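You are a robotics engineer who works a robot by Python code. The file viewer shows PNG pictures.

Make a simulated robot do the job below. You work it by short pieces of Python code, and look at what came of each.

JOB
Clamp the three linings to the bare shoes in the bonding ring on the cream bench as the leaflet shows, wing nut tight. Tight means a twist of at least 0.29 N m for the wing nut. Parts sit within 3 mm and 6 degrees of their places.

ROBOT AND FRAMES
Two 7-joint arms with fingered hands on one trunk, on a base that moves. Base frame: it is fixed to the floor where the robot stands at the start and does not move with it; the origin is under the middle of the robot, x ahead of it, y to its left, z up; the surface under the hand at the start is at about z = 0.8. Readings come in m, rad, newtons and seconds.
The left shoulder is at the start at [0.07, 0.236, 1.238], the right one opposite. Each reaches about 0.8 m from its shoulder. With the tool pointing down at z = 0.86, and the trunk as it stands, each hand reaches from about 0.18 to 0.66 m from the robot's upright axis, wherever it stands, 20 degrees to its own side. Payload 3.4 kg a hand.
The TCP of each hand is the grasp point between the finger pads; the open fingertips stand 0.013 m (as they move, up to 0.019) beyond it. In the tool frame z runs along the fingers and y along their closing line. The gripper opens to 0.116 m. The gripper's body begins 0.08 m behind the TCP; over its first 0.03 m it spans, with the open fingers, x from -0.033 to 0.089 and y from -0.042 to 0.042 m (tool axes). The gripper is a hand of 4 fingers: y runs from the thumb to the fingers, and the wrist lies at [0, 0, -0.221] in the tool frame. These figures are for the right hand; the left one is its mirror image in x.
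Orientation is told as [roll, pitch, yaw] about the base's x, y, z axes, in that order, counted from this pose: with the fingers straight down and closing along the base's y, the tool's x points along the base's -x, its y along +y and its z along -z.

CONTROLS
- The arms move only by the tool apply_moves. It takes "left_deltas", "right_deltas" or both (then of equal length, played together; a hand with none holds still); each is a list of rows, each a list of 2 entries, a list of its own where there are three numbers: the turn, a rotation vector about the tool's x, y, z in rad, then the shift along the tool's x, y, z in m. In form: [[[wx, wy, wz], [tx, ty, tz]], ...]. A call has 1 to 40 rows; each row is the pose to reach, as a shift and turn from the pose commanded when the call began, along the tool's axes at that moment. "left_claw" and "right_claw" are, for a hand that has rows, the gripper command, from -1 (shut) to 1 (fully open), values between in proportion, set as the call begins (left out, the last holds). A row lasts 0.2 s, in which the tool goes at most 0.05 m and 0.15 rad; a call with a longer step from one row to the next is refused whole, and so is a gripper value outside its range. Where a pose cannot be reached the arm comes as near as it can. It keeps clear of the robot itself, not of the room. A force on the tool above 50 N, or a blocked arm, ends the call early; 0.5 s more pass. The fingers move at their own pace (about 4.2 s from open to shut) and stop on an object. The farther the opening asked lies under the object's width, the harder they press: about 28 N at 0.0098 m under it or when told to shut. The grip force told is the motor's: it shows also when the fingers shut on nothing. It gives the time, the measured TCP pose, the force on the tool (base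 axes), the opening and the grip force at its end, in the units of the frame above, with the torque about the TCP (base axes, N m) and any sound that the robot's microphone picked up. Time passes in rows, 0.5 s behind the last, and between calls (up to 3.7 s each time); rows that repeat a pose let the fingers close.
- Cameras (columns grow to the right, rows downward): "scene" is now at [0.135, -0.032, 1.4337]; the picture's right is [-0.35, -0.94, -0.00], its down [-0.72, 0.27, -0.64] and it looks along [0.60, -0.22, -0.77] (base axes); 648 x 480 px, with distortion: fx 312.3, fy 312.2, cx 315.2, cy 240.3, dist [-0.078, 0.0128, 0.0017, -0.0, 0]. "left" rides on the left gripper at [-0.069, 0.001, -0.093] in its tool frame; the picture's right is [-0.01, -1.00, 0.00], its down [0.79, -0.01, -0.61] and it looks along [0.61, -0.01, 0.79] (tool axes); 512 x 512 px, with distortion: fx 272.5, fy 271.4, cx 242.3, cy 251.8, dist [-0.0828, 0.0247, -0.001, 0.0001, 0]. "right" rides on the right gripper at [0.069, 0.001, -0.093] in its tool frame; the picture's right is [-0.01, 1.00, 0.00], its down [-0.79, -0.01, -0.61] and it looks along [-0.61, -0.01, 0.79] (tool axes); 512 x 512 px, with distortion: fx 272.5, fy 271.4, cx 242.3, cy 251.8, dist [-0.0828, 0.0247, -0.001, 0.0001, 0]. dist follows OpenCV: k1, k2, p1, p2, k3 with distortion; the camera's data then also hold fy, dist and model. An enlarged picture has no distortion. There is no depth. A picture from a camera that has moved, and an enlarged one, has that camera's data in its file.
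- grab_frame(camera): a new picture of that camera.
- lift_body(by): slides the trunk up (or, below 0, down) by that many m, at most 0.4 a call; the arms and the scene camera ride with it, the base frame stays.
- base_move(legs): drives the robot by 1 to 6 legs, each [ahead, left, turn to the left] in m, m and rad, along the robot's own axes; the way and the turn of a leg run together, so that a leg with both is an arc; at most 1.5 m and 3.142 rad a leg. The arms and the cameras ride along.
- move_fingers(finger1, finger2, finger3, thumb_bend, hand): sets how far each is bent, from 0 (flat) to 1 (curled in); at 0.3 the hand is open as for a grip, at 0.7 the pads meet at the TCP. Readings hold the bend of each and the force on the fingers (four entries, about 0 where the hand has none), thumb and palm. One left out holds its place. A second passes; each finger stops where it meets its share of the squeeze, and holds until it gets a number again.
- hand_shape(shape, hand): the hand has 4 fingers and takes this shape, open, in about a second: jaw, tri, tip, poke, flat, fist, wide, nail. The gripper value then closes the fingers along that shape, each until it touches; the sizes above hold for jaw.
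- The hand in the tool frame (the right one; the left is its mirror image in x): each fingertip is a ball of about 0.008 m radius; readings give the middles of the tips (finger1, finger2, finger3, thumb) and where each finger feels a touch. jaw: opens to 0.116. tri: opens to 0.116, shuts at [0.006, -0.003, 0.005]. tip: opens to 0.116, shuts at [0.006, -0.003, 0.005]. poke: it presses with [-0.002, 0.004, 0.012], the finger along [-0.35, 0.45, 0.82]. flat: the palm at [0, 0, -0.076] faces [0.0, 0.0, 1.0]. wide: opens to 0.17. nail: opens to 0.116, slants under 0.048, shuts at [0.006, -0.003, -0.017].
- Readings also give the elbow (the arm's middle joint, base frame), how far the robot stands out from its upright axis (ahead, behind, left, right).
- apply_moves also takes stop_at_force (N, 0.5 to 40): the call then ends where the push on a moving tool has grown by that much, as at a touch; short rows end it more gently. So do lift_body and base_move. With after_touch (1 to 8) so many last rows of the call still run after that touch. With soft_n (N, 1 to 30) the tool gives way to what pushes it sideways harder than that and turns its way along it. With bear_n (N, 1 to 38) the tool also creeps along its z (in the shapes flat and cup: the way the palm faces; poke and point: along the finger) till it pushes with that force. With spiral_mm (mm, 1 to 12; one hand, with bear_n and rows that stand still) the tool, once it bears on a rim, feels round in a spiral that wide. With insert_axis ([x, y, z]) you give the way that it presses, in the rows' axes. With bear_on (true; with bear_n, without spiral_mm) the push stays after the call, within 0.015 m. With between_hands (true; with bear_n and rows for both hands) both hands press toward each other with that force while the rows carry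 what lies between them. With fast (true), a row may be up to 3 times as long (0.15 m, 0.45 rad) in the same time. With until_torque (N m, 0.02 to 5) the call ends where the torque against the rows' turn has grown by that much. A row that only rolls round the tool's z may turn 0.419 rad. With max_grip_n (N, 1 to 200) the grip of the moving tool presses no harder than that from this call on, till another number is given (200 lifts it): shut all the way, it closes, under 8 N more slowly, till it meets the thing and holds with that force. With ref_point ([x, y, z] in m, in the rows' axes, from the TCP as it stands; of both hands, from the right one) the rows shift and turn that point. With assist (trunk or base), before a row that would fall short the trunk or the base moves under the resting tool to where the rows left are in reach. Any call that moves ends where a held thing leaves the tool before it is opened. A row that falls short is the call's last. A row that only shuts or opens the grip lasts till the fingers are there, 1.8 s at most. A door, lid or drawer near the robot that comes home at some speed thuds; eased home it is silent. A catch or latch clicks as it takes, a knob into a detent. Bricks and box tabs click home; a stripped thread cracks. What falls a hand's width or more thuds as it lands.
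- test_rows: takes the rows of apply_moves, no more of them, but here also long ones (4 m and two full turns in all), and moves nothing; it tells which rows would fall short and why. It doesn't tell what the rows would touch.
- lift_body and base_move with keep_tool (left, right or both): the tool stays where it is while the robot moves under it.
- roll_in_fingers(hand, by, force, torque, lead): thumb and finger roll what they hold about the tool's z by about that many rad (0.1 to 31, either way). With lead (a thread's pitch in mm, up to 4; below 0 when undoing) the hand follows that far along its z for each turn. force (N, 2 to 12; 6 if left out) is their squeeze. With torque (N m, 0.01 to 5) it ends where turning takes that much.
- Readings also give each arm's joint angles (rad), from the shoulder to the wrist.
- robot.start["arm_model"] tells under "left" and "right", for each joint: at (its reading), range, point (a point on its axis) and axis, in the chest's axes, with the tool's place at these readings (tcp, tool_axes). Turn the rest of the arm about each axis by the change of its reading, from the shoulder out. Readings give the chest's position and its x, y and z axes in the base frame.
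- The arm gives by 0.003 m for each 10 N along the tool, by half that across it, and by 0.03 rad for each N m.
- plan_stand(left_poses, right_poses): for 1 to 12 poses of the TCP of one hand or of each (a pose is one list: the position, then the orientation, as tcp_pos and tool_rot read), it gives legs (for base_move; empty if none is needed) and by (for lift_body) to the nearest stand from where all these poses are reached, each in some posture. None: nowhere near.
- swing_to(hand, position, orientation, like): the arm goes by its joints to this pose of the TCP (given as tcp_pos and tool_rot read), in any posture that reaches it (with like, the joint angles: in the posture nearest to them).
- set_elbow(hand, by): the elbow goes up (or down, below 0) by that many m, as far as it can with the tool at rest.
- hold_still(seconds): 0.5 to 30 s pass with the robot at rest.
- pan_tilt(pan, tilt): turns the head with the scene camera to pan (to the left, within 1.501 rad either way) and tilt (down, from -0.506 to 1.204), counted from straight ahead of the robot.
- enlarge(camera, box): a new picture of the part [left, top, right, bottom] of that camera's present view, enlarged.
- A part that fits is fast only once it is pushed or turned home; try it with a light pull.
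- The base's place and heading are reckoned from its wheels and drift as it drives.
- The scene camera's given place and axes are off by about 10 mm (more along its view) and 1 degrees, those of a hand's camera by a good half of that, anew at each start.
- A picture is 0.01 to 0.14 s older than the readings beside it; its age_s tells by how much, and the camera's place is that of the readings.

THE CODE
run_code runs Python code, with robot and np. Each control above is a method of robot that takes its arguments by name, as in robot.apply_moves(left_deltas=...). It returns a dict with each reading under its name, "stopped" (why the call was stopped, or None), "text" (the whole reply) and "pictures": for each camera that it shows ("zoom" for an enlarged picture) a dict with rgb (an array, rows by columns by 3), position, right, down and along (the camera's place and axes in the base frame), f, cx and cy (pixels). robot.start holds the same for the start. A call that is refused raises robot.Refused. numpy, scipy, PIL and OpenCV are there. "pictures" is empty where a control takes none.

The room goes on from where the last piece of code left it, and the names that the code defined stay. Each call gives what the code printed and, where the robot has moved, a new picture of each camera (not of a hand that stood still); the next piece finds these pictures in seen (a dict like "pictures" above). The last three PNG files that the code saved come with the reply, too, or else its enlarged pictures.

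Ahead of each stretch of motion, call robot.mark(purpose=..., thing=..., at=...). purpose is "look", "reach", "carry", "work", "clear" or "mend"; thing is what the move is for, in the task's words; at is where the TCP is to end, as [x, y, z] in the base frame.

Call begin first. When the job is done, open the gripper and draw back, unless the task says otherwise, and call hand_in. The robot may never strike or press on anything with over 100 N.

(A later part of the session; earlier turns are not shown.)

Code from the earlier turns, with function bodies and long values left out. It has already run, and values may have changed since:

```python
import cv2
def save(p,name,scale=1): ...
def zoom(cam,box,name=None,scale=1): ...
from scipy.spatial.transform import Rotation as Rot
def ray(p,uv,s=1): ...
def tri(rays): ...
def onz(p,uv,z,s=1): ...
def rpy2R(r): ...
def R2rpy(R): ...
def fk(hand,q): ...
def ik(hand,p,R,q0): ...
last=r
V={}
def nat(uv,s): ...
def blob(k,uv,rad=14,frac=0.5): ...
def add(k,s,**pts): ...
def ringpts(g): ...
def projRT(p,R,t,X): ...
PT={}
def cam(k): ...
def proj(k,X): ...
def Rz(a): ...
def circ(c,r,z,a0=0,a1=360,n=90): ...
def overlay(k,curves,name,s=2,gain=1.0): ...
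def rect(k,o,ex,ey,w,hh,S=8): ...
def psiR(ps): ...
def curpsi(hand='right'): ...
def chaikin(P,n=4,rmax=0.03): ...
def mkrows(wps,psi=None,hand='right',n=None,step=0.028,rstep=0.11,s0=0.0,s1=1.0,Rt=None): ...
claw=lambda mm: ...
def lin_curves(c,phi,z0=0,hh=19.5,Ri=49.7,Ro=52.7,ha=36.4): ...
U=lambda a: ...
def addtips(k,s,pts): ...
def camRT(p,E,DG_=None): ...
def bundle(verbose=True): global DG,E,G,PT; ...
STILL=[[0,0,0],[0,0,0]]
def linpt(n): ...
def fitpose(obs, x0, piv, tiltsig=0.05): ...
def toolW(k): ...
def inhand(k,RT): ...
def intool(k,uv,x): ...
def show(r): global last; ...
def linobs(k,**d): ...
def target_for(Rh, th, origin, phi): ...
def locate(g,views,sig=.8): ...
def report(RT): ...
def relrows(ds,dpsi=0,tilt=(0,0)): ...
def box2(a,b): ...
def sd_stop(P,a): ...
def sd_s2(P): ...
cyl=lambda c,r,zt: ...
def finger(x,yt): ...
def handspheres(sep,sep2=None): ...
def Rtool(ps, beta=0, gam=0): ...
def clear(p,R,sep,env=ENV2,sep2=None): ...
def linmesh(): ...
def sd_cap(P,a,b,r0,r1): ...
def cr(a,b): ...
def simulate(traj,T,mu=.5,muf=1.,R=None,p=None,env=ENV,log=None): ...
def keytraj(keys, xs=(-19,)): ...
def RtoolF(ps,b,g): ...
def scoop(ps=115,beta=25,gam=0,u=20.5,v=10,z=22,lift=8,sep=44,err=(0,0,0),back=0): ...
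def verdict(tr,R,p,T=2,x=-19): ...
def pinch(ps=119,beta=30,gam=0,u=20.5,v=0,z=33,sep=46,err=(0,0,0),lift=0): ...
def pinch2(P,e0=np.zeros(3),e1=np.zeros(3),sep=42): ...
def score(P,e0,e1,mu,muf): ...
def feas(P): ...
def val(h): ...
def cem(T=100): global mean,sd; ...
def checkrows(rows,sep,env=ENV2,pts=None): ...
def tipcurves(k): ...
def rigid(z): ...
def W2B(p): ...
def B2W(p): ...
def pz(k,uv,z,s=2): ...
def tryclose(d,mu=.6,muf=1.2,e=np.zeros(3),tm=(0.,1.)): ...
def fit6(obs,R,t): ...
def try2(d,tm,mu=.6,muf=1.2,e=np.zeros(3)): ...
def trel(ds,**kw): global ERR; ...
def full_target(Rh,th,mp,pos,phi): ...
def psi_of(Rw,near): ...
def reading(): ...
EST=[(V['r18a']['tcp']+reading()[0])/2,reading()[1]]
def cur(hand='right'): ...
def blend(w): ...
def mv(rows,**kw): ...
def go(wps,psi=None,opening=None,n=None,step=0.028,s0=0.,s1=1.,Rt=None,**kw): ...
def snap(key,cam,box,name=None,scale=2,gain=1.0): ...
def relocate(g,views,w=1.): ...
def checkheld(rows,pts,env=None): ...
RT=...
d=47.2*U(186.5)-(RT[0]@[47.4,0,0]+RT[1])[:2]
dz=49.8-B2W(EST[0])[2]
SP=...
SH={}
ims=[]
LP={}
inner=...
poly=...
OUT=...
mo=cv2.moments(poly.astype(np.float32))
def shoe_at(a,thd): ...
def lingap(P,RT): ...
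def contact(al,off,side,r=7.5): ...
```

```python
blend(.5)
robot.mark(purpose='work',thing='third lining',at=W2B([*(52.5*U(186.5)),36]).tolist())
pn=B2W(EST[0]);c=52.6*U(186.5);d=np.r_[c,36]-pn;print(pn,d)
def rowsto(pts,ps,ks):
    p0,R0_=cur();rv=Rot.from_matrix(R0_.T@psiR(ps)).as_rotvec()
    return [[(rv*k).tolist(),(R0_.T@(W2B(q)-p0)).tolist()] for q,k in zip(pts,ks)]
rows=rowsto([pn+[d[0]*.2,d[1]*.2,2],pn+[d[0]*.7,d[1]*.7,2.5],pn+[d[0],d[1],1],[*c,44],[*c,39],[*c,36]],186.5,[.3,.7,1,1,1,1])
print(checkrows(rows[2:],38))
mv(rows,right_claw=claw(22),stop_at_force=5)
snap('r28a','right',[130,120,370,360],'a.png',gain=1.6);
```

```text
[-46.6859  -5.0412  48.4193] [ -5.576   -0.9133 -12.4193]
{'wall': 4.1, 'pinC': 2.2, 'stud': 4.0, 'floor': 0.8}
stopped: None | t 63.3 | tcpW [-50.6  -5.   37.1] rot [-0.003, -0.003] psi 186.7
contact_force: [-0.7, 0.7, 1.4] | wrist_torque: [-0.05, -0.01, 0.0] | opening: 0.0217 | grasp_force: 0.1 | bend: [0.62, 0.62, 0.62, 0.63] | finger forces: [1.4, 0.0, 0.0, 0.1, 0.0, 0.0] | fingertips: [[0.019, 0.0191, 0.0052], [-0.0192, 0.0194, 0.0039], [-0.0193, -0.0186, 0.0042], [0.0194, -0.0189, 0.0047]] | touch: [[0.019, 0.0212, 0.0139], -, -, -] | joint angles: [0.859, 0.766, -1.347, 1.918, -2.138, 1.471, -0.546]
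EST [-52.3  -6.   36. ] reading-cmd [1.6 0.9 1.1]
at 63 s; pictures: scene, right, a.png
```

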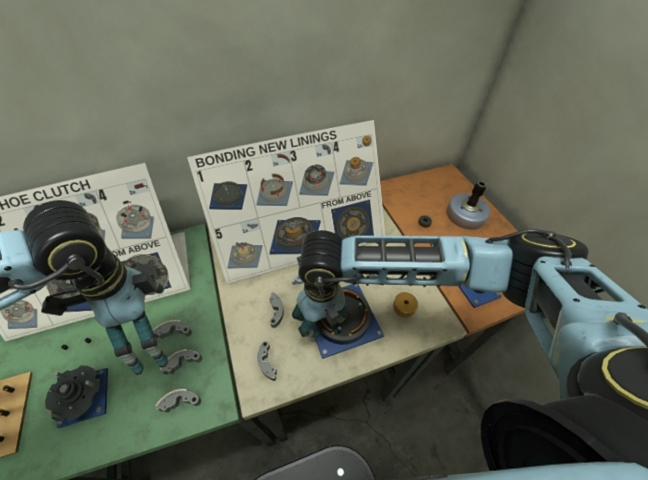

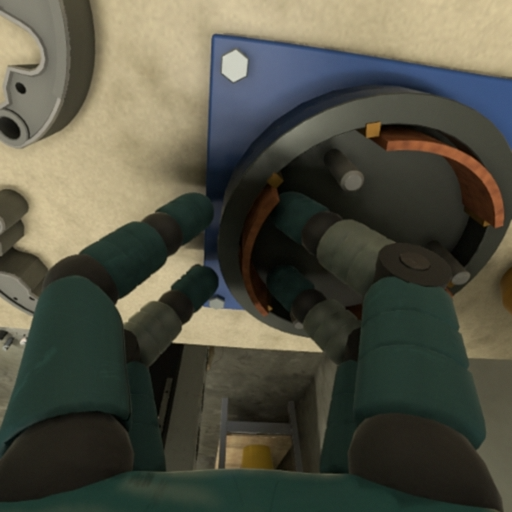

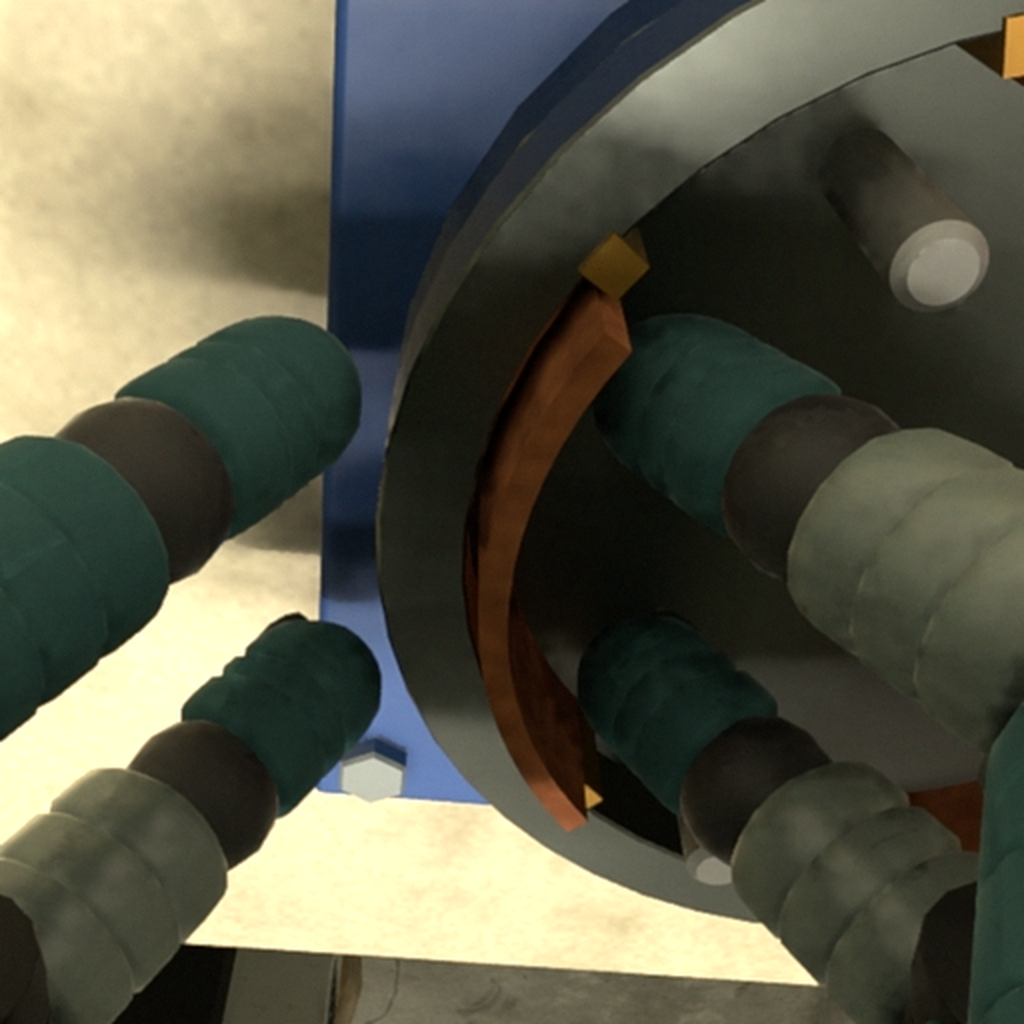

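```python
mv([[[0,0,0],[0,0,-.0008]]]*2,right_claw=-1,max_grip_n=4)
snap('r29a','right',[130,120,370,360],'a.png',gain=1.6)
robot.mark(purpose='reach',thing='first lining',at=W2B([*(52.6*U(66.5)),37]).tolist())
wps=[[*(52.6*U(186.5)),72]]+[[*(56*U(a)),72] for a in (156,126,96)]+[[*(52.6*U(66.5)),72],[*(52.6*U(66.5)),58]]
rows=[STILL]+mkrows(wps,66.5,s0=.17,s1=.87);print(len(rows),checkrows(rows[2:],38))
```

```text
stopped: None | t 65.1 | tcpW [-50.5  -5.4  37.2] rot [-0.003, -0.003] psi 186.6
contact_force: [1.1, -0.4, 0.9] | wrist_torque: [-0.02, 0.0, -0.05] | opening: 0.0119 | grasp_force: 4.2 | bend: [0.68, 0.68, 0.66, 0.65] | finger forces: [3.7, 2.3, 3.3, 0.1, 2.5, 0.0] | fingertips: [[0.018, 0.012, 0.0055], [-0.0191, 0.0117, 0.0035], [-0.0187, -0.0137, 0.0051], [0.0189, -0.0138, 0.0033]] | touch: [[0.0226, 0.0069, 0.0061], [-0.0217, 0.0059, 0.0045], [-0.0177, -0.0082, 0.0053], [0.0164, -0.0086, 0.004]] | joint angles: [0.859, 0.768, -1.347, 1.922, -2.138, 1.471, -0.545]
EST [-52.3  -6.   36.8] reading-cmd [1.8 0.5 0.4]
25 {'floor': 8.0, 'wall': 4.7, 'stud': 7.3, 'pinC': 2.9, 'pinA': 6.9}
at 65 s; pictures: scene, right, a.png
```

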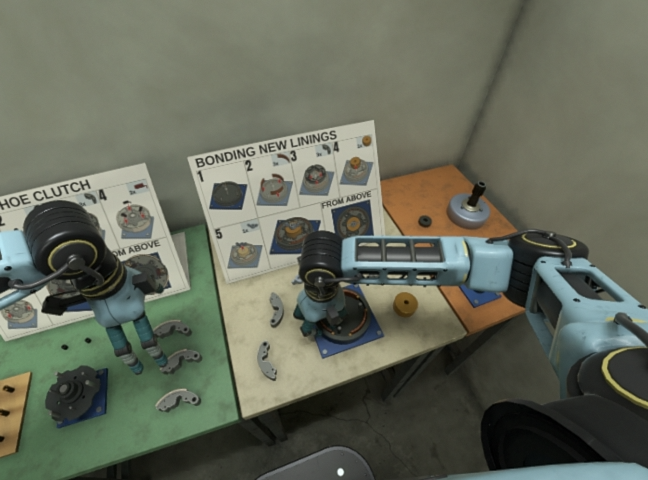

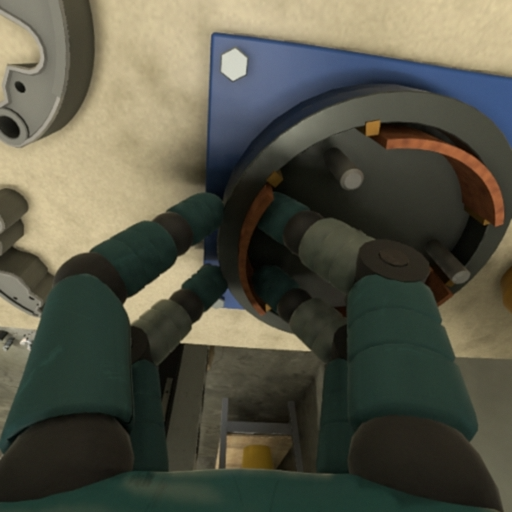

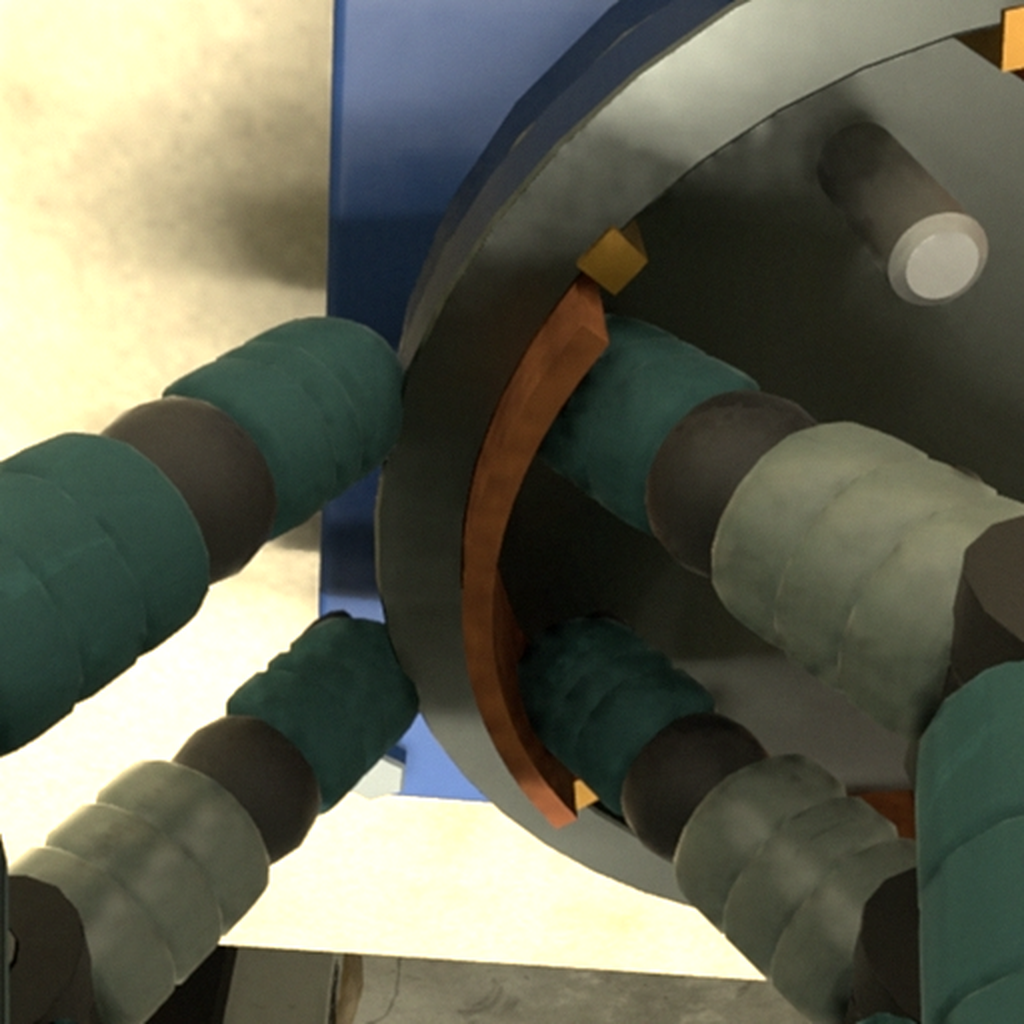

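```python
blend(.6)
wps=[[*(51.5*U(186.5)),73]]+[[*(55*U(a)),73] for a in (156,126,96)]+[[*(51.5*U(66.5)),73],[*(51.5*U(66.5)),61]]
mv([STILL]+mkrows(wps,66.5,s0=.17,s1=.87),right_claw=claw(24))
snap('r30b','right',[140,0,480,340],'b.png',gain=1.3);
```

```text
stopped: None | t 71.1 | tcpW [20.4 48.1 58.1] rot [0.001, -0.003] psi 66.6
contact_force: [0.4, -0.1, 0.3] | wrist_torque: [0.0, 0.01, 0.01] | opening: 0.0242 | grasp_force: 0.1 | bend: [0.62, 0.62, 0.62, 0.61] | finger forces: [0.0, 0.0, 0.1, 0.0, 0.0, 0.0] | fingertips: [[0.0194, 0.0197, 0.0054], [-0.0188, 0.0203, 0.0052], [-0.0193, -0.0205, 0.0047], [0.0189, -0.0201, 0.0042]] | joint angles: [0.696, 0.82, -0.981, 1.801, -2.135, 1.58, 1.23]
EST [20.5 47.5 60.1] reading-cmd [-0.1  0.9 -2.9]
at 71 s; pictures: scene, right, b.png
```

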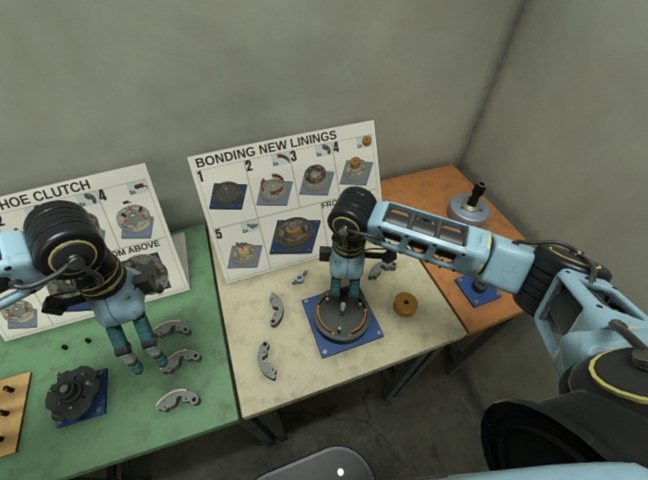

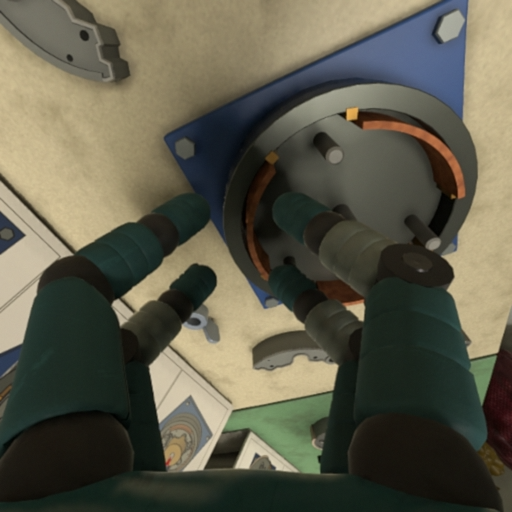

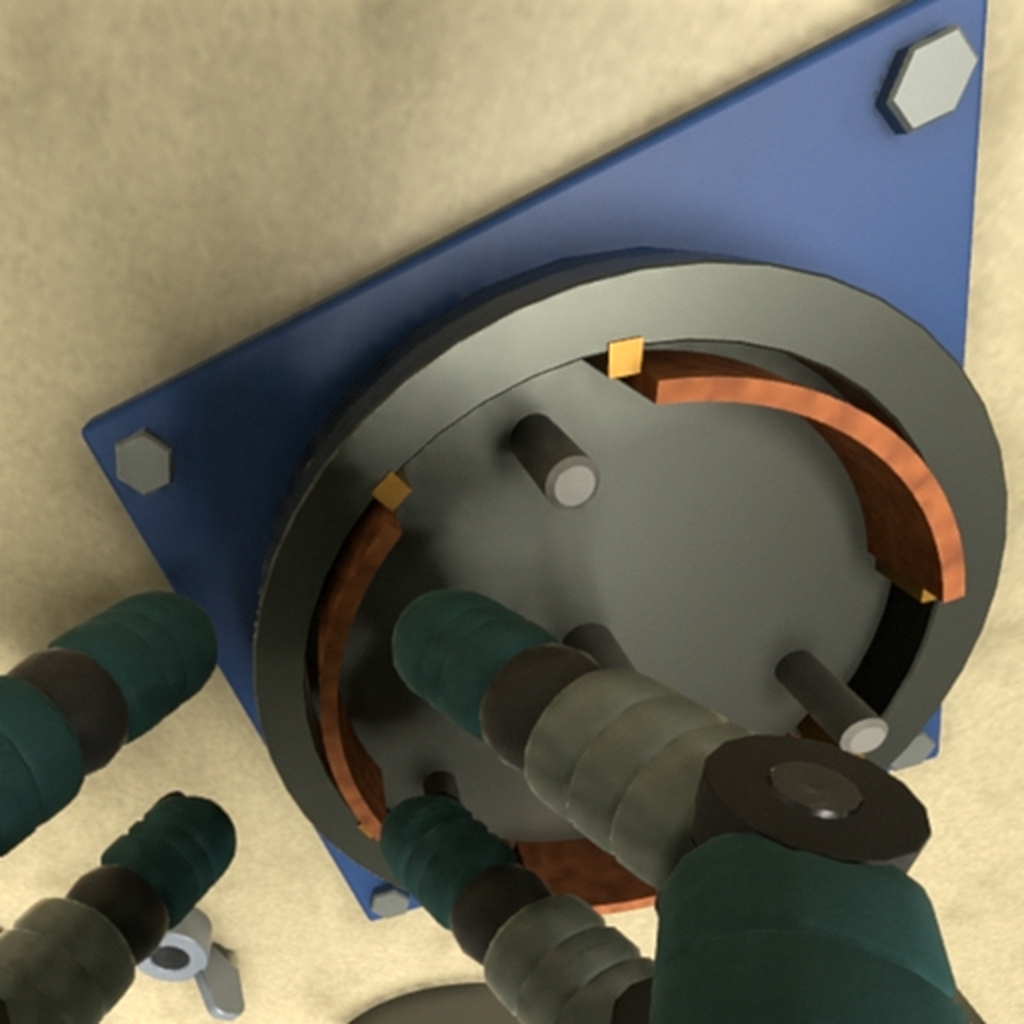

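```python
add('r30b',2,bBR=(143,462),bFR=(933,78),s2=(391,491),s1=(626,358),pB=(573,484),pC=(866,736),bBL=(390,904),nut=(171,958))
relocate('r30',['r30b'])
robot.mark(purpose='work',thing='first lining',at=W2B([*(52.5*U(66.5)),38]).tolist())
c=51.6*U(66.5)+.5*U(-23.5)
mv(rowsto([[*c,z] for z in (55,50,45,41,38)],66.5,[1]*5),stop_at_force=4)
if not last['stopped']:
    mv(relrows([[*(1.0*U(66.5)),0]]*2),right_claw=-1,max_grip_n=4)
snap('r31a','right',[130,120,370,360],'a.png',gain=1.6);
```

```text
r30 [ 1.9 -1.7 -0.   0.5 -0.5 -0.2] res [ 0.9  0.4  0.6 -0.  -0.4  0.1  0.2  0.2 -0.6 -0.4 -0.5 -0.7 -0.   0.2 -0.5  0.6]
EST [20.8 48.1 60. ]
stopped: None | t 72.5 | tcpW [21.2 47.2 38.3] rot [0.001, -0.003] psi 66.6
contact_force: [-0.1, 0.1, -0.8] | wrist_torque: [0.03, -0.03, 0.02] | opening: 0.0242 | grasp_force: 0.0 | bend: [0.62, 0.62, 0.62, 0.61] | finger forces: [0.0, 0.0, 0.0, 0.0, 0.1, 0.0] | fingertips: [[0.0194, 0.0197, 0.0054], [-0.0188, 0.0203, 0.0052], [-0.0193, -0.0205, 0.0047], [0.0189, -0.0201, 0.0042]] | joint angles: [0.672, 0.806, -1.0, 1.765, -2.164, 1.532, 1.218]
EST [21.  47.1 38. ] reading-cmd [0.2 0.1 0.3]
stopped: None | t 73.4 | tcpW [21.8 46.9 38. ] rot [0.001, -0.003] psi 66.6
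contact_force: [-0.3, -0.6, -0.3] | wrist_torque: [-0.04, 0.01, -0.02] | opening: 0.0091 | grasp_force: 4.2 | bend: [0.66, 0.67, 0.65, 0.66] | finger forces: [0.8, 1.1, 0.9, 0.0, 1.1, 0.0] | fingertips: [[0.0189, 0.0143, 0.005], [-0.0185, 0.0114, 0.0046], [-0.0188, -0.0151, 0.0057], [0.0199, -0.0146, 0.0049]] | touch: [[0.0221, 0.0085, 0.0047], [-0.0208, 0.0062, 0.005], [-0.0173, -0.0085, 0.0042], [0.0174, -0.0085, 0.0045]] | joint angles: [0.67, 0.808, -1.0, 1.766, -2.164, 1.531, 1.218]
EST [21.4 48.  38. ] reading-cmd [ 0.4 -1.1  0. ]
at 73 s; pictures: scene, right, a.png
```

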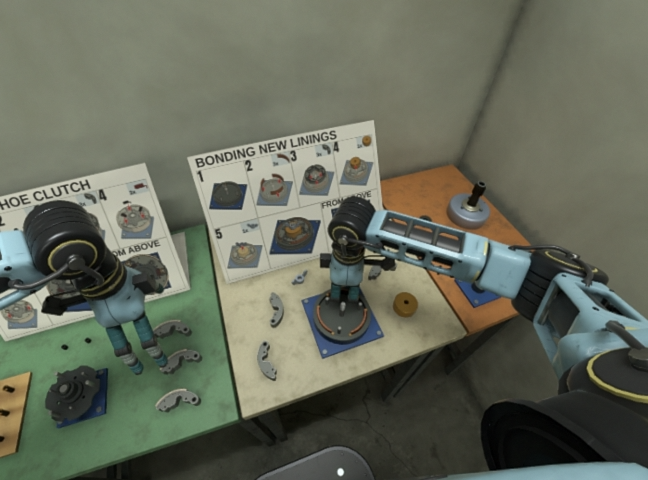

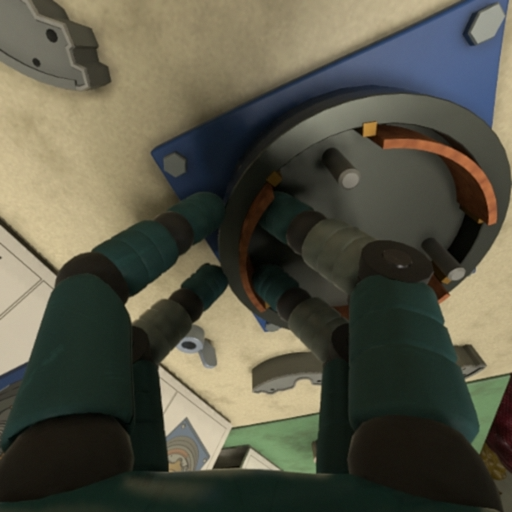

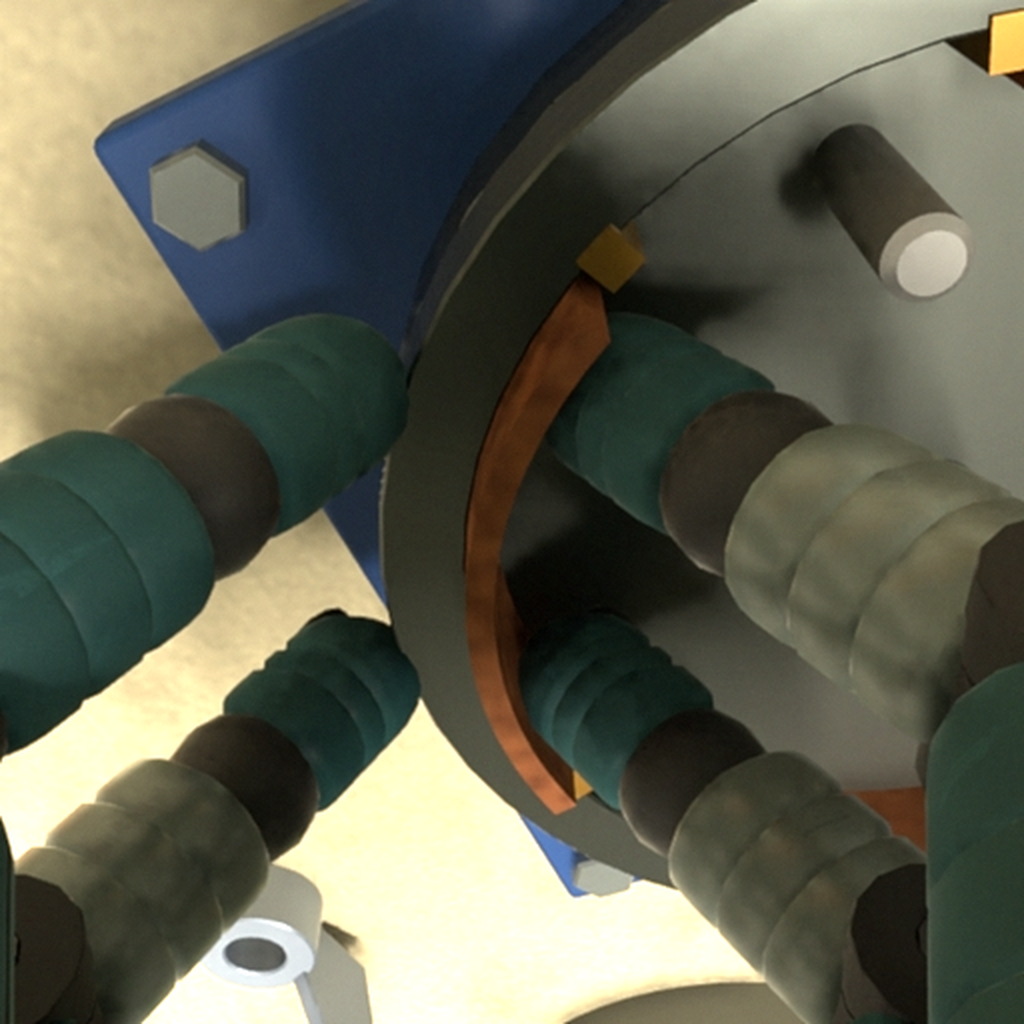

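```python
robot.mark(purpose='reach',thing='second lining',at=W2B([*(52.5*U(306.5)),38]).tolist())
c=51.6*U(306.5)
rows=[STILL]+mkrows([[*(52*U(66.5)),100],[*c,100],[*c,62]],126.5,s0=.25,s1=.8);print(checkrows(rows[2:],40))
mv(rows,right_claw=claw(24))
snap('r32b','right',[0,0,360,360],'b.png',gain=1.3);
```

```text
{'pinA': 4.6}
stopped: None | t 77.8 | tcpW [ 32.5 -41.5  62.3] rot [0.0, -0.001] psi 126.7
contact_force: [0.0, -0.4, 0.1] | wrist_torque: [0.02, 0.01, 0.0] | opening: 0.0247 | grasp_force: 0.1 | bend: [0.61, 0.62, 0.62, 0.61] | finger forces: [0.0, 0.0, 0.0, 0.0, 0.0, 0.0] | fingertips: [[0.0189, 0.0196, 0.0058], [-0.0193, 0.02, 0.0047], [-0.0195, -0.0201, 0.0046], [0.0194, -0.0195, 0.004]] | joint angles: [0.63, 1.087, -1.093, 2.168, -2.117, 1.478, 0.38]
EST [ 31.2 -41.5  62.1] reading-cmd [1.8 0.  0.3]
at 78 s; pictures: scene, right, b.png
```

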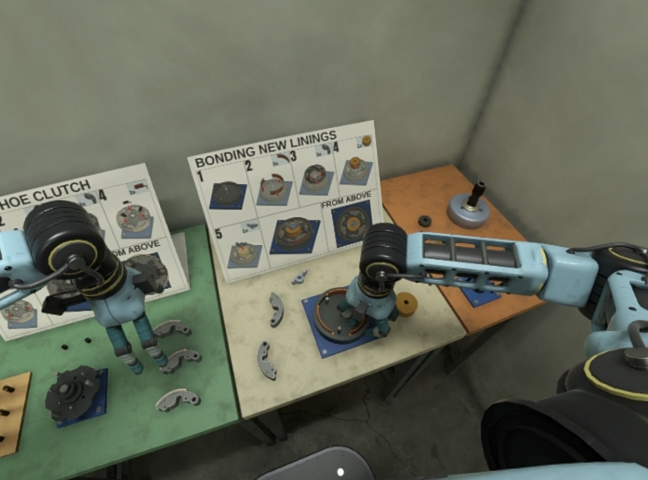

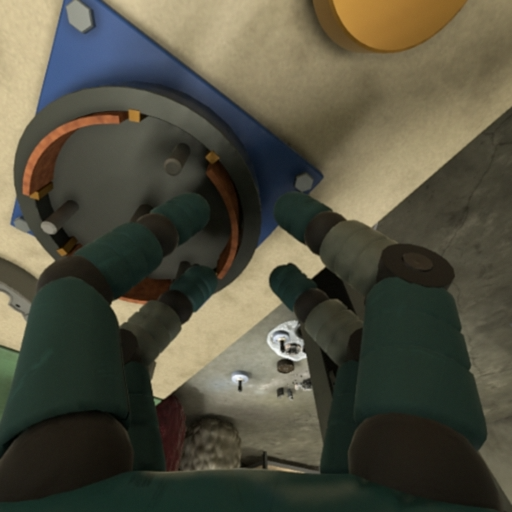

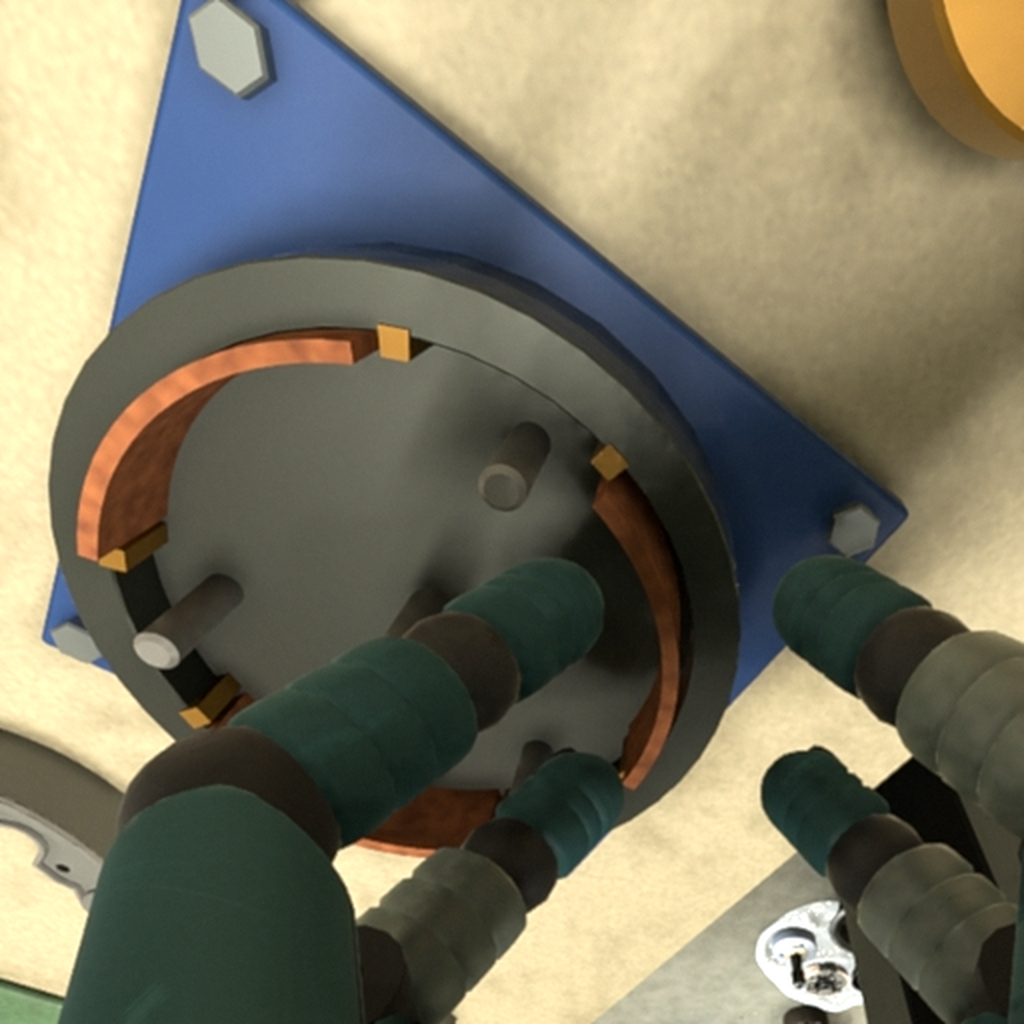

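```python
add('r32b',2,bBR=(228,48),bFR=(856,531),s2=(394,342),s1=(609,462),pB=(502,488),pA=(154,651),s4=(196,717),sh2a=(63,868))
relocate('r32',['r32b'])
robot.mark(purpose='work',thing='second lining',at=W2B([*(52.5*U(306.5)),38]).tolist())
c=51.6*U(306.5)+.5*U(216.5)
mv(rowsto([[*c,z] for z in (56,51,46,41,38)],126.5,[1]*5),stop_at_force=4)
if not last['stopped']:
    mv(relrows([[*(1.0*U(306.5)),0]]*2),right_claw=-1,max_grip_n=4)
snap('r33a','right',[110,120,350,360],'a.png',gain=1.6);
```

```text
r32 [-2.9 -4.7  2.6 -0.7  0.   0.5] res [-0.1 -0.5 -0.7 -0.2  0.2 -0.1  0.3  0.1 -0.2  0.5  0.   0.1  0.5 -0.1  0.1  0.3]
EST [ 31.5 -42.2  62.6]
stopped: None | t 79.2 | tcpW [ 29.9 -40.9  37.7] rot [0.0, -0.002] psi 126.2
contact_force: [0.0, 0.7, 0.9] | wrist_torque: [-0.01, 0.01, -0.02] | opening: 0.0247 | grasp_force: 0.0 | bend: [0.61, 0.62, 0.62, 0.61] | finger forces: [0.0, 0.0, 0.1, 0.0, 0.1, 0.0] | fingertips: [[0.0189, 0.0196, 0.0058], [-0.0193, 0.02, 0.0047], [-0.0195, -0.0201, 0.0046], [0.0194, -0.0195, 0.004]] | joint angles: [0.599, 1.056, -1.121, 2.112, -2.169, 1.433, 0.379]
EST [ 30.3 -41.8  38. ] reading-cmd [-0.4  0.9 -0.3]
stopped: None | t 80.9 | tcpW [ 31.4 -43.5  37.8] rot [0.0, -0.002] psi 126.2
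contact_force: [-2.3, -1.3, 1.1] | wrist_torque: [-0.03, 0.02, -0.03] | opening: 0.0119 | grasp_force: 4.4 | bend: [0.67, 0.67, 0.66, 0.65] | finger forces: [4.2, 3.1, 3.5, 0.0, 1.9, 0.0] | fingertips: [[0.0186, 0.0132, 0.0042], [-0.0197, 0.0129, 0.0043], [-0.0183, -0.0128, 0.0051], [0.0194, -0.0135, 0.0042]] | touch: [[0.0172, 0.0072, 0.0055], [-0.0174, 0.0072, 0.0047], [-0.0221, -0.0079, 0.0055], [0.0221, -0.0074, 0.0038]] | joint angles: [0.595, 1.059, -1.122, 2.115, -2.171, 1.431, 0.382]
EST [ 30.9 -42.6  38. ] reading-cmd [ 0.5 -0.9 -0.2]
at 81 s; pictures: scene, right, a.png
```

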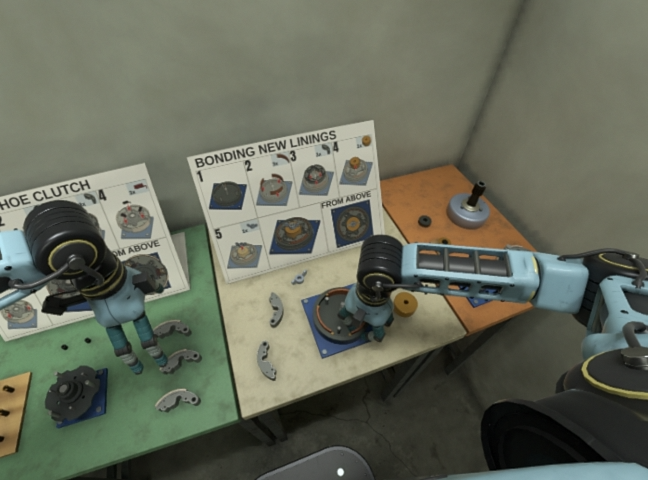

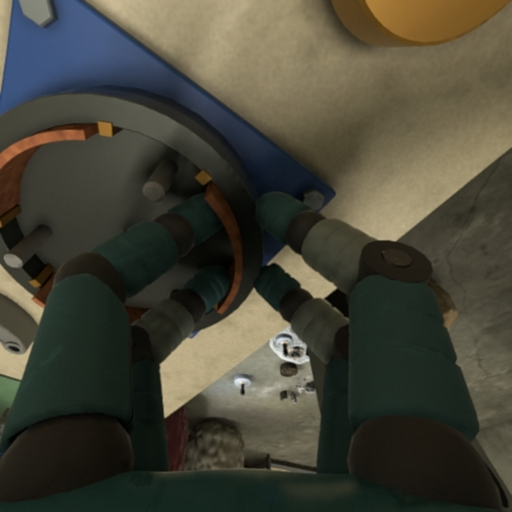

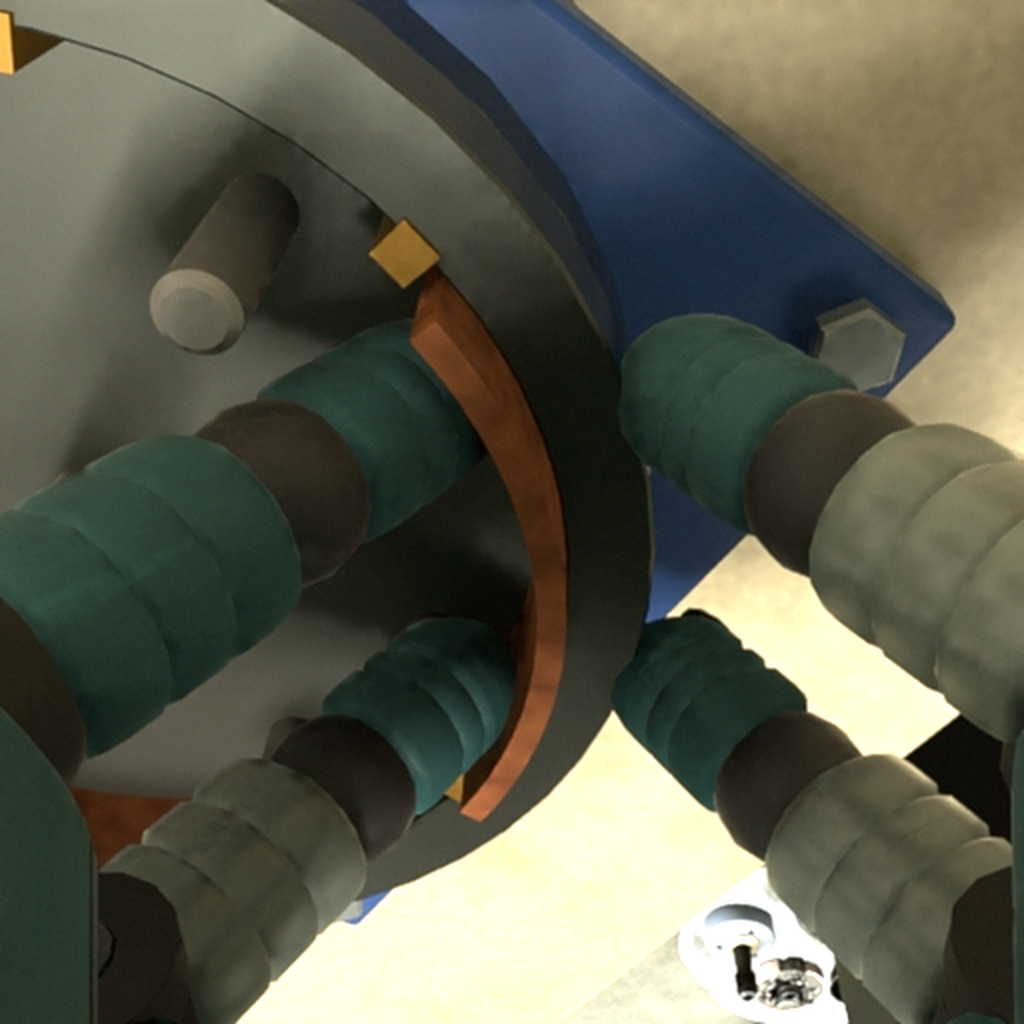

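```python
AL=56;GS=np.r_[34.6*U(AL)-1.0*U(AL-90),14.3]
R,t,an=SH[1];gp=R@GS+t;print(gp,an+AL)
robot.mark(purpose='reach',thing='first shoe',at=W2B(gp+[0,0,5]).tolist())
pn=B2W(EST[0])
rows=[STILL]+mkrows([[pn[0],pn[1],78],[-20,-62,88],[gp[0],gp[1],82],[gp[0],gp[1],50]],an+AL,s0=.25,s1=.9);print(len(rows),checkrows(rows[2:],52))
tx=robot.test_rows(right_deltas=rows)['text'];print(tx)
if tx.startswith('every'):
    mv(rows,right_claw=claw(36))
    snap('r34a','right',[150,110,350,310],'a.png',gain=1.4);snap('s34a','scene',[308,282,378,346],'b.png',gain=1.3)
```

```text
[-179.9771  -44.9866   16.6   ] 186.6497600247102
14 {}
every row is in reach
right fingertips at the last pose, as now bent (base frame): [[0.642, -0.05, 0.842], [0.605, -0.041, 0.842], [0.612, -0.016, 0.842], [0.648, -0.025, 0.843]]
stopped: None | t 85.6 | tcpW [-180.   -42.5   48.6] rot [-0.001, -0.007] psi 186.6
contact_force: [0.1, -0.5, 0.0] | wrist_torque: [0.0, -0.01, 0.0] | opening: 0.036 | grasp_force: 0.0 | bend: [0.57, 0.58, 0.58, 0.57] | finger forces: [0.0, 0.0, 0.0, 0.0, 0.1, 0.0] | fingertips: [[0.019, 0.026, 0.0048], [-0.0191, 0.026, 0.0049], [-0.0197, -0.0262, 0.0052], [0.0186, -0.0244, 0.0044]] | joint angles: [0.885, 0.375, -1.417, 1.829, -2.208, 1.613, -0.279]
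EST [-180.   -44.2   49.6] reading-cmd [-0.   2.5 -1.4]
at 86 s; pictures: scene, right, a.png, b.png
```

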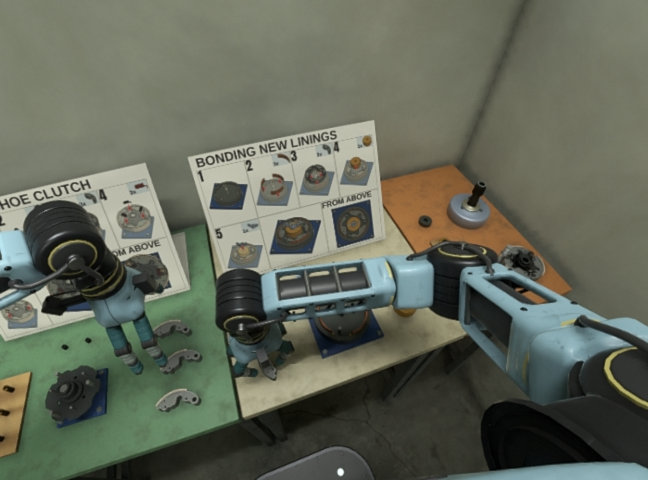

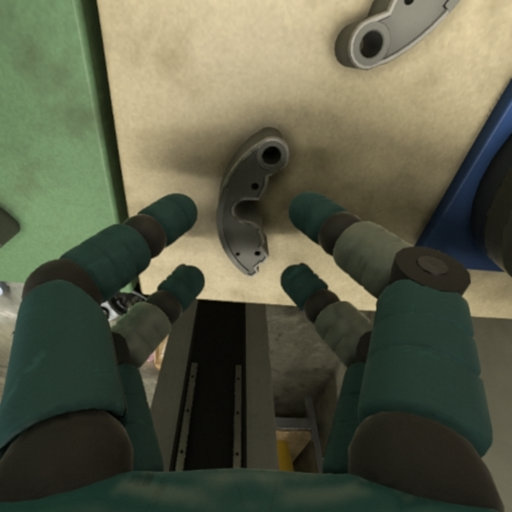

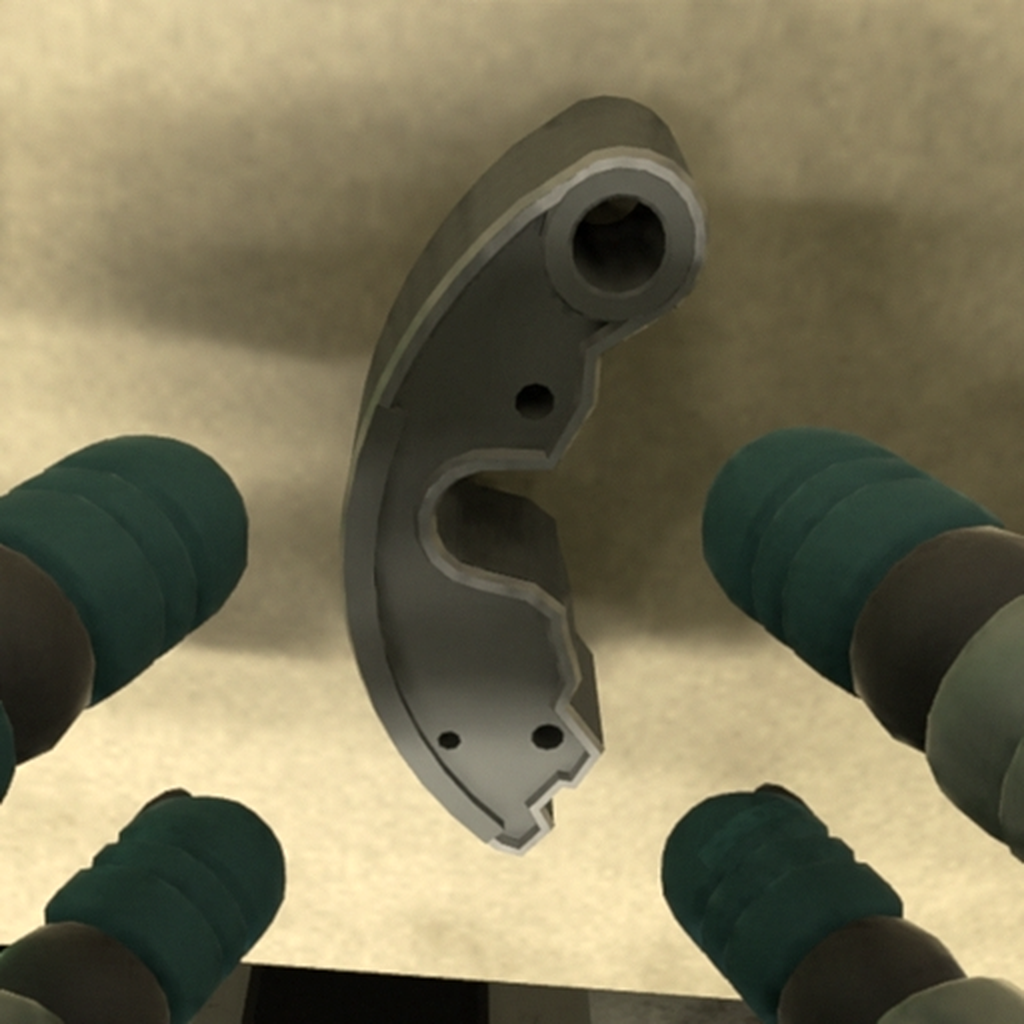

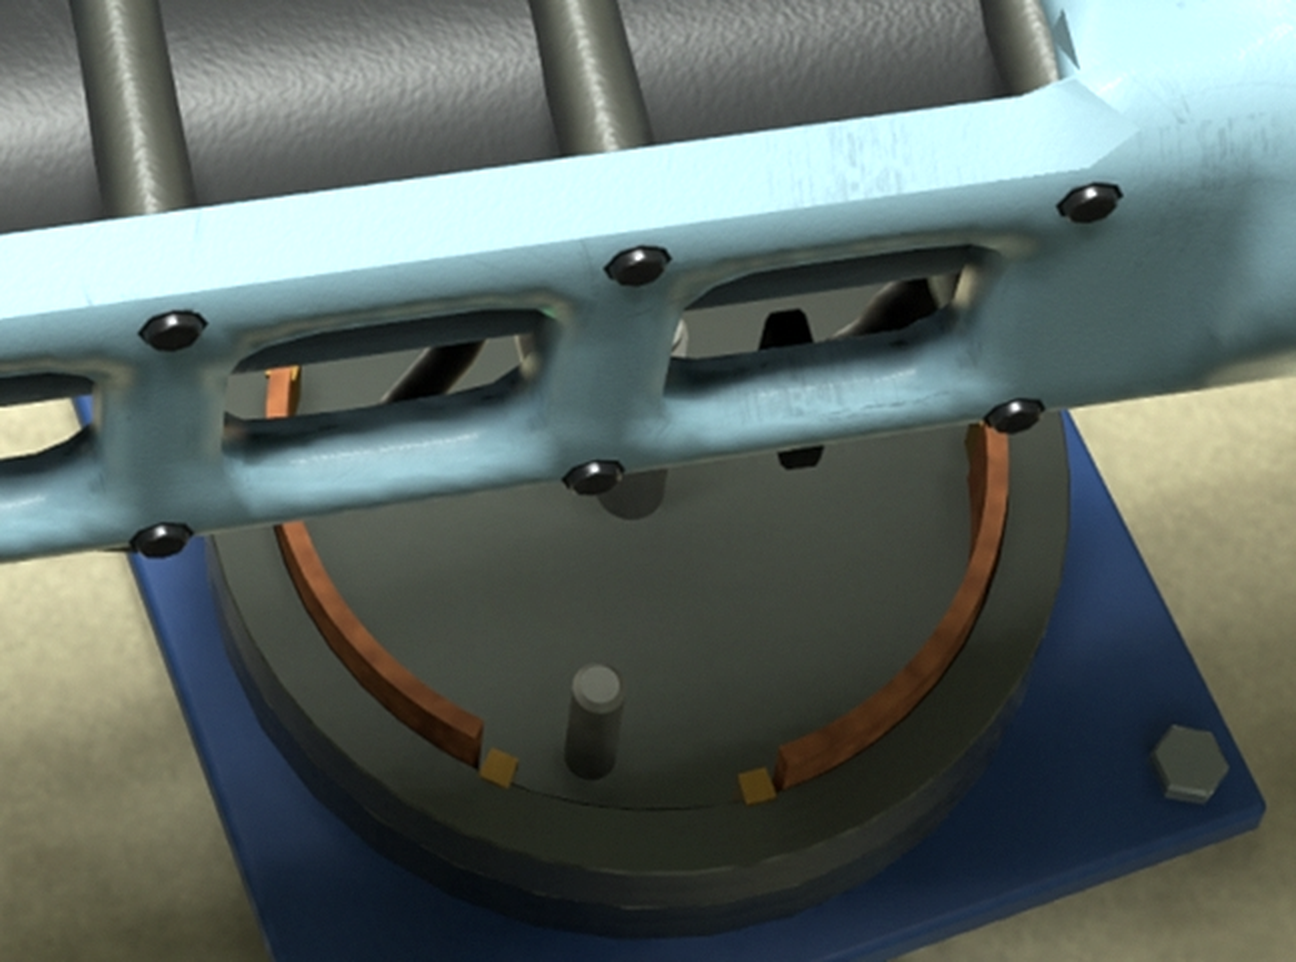

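```python
SP={'h':np.array([41.1,0,19.8]),'a':np.array([32.9,13.93,18.6]),'b':np.array([-1.03,34.17,18.55]),'c':np.array([4.77,43.5,18.55])}
def shobs(k,**d): return [(k,SP[n],uv) for n,uv in d.items()]
yawof=lambda RT:np.degrees(np.arctan2(RT[0][1,0],RT[0][0,0]))
RT=fitpose(shobs('r34a',h=(619,243),a=(535,401),b=(547,737),c=(449,740)),[*gp,an],GS,.003)
gp=RT[0]@GS+RT[1];gp[2]=(gp[2]+16.6)/2
go([gp+[0,0,5]],yawof(RT)+AL,n=5)
mv([STILL],right_claw=-1,max_grip_n=10)
snap('r35a','right',[150,130,350,330],'a.png',gain=1.6);
```

```text
fit piv [-178.6  -45.2   17.1] yaw 130.6 tilt deg [-0. -0.] rms px 0.34 origin [-144.3  -40.2    2.8]
stopped: None | t 87.0 | tcpW [-179.7  -45.2   22. ] rot [0.002, 0.0] psi 186.6
contact_force: [-0.2, -0.8, 0.0] | wrist_torque: [0.04, 0.0, 0.0] | opening: 0.036 | grasp_force: 0.1 | bend: [0.57, 0.58, 0.58, 0.57] | finger forces: [0.1, 0.0, 0.0, 0.0, 0.1, 0.0] | fingertips: [[0.019, 0.026, 0.0048], [-0.0191, 0.026, 0.0049], [-0.0197, -0.0262, 0.0052], [0.0186, -0.0244, 0.0044]] | joint angles: [0.855, 0.368, -1.456, 1.778, -2.253, 1.553, -0.291]
EST [-178.6  -45.2   21.9] reading-cmd [-1.1 -0.   0.2]
stopped: None | t 88.6 | tcpW [-179.7  -45.3   21.6] rot [0.002, 0.0] psi 186.6
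contact_force: [0.4, 0.3, 0.2] | mean force: [0.11, 0.0, 0.5] | wrist_torque: [0.0, -0.02, 0.0] | opening: 0.0183 | grasp_force: 9.6 | bend: [0.64, 0.63, 0.64, 0.64] | finger forces: [8.7, 9.1, 8.0, 0.0, 9.6, 0.0] | fingertips: [[0.0194, 0.0159, 0.0042], [-0.0196, 0.0176, 0.0055], [-0.0192, -0.0156, 0.0029], [0.0192, -0.0167, 0.0037]] | touch: [[0.0222, 0.0122, 0.0051], [-0.021, 0.0134, 0.0051], [-0.0156, -0.0105, 0.0042], [0.0169, -0.0118, 0.0039]] | joint angles: [0.855, 0.37, -1.456, 1.778, -2.255, 1.553, -0.291]
EST [-178.6  -45.2   21.9] reading-cmd [-1.1 -0.1 -0.2]
at 89 s; pictures: scene, right, a.png
```

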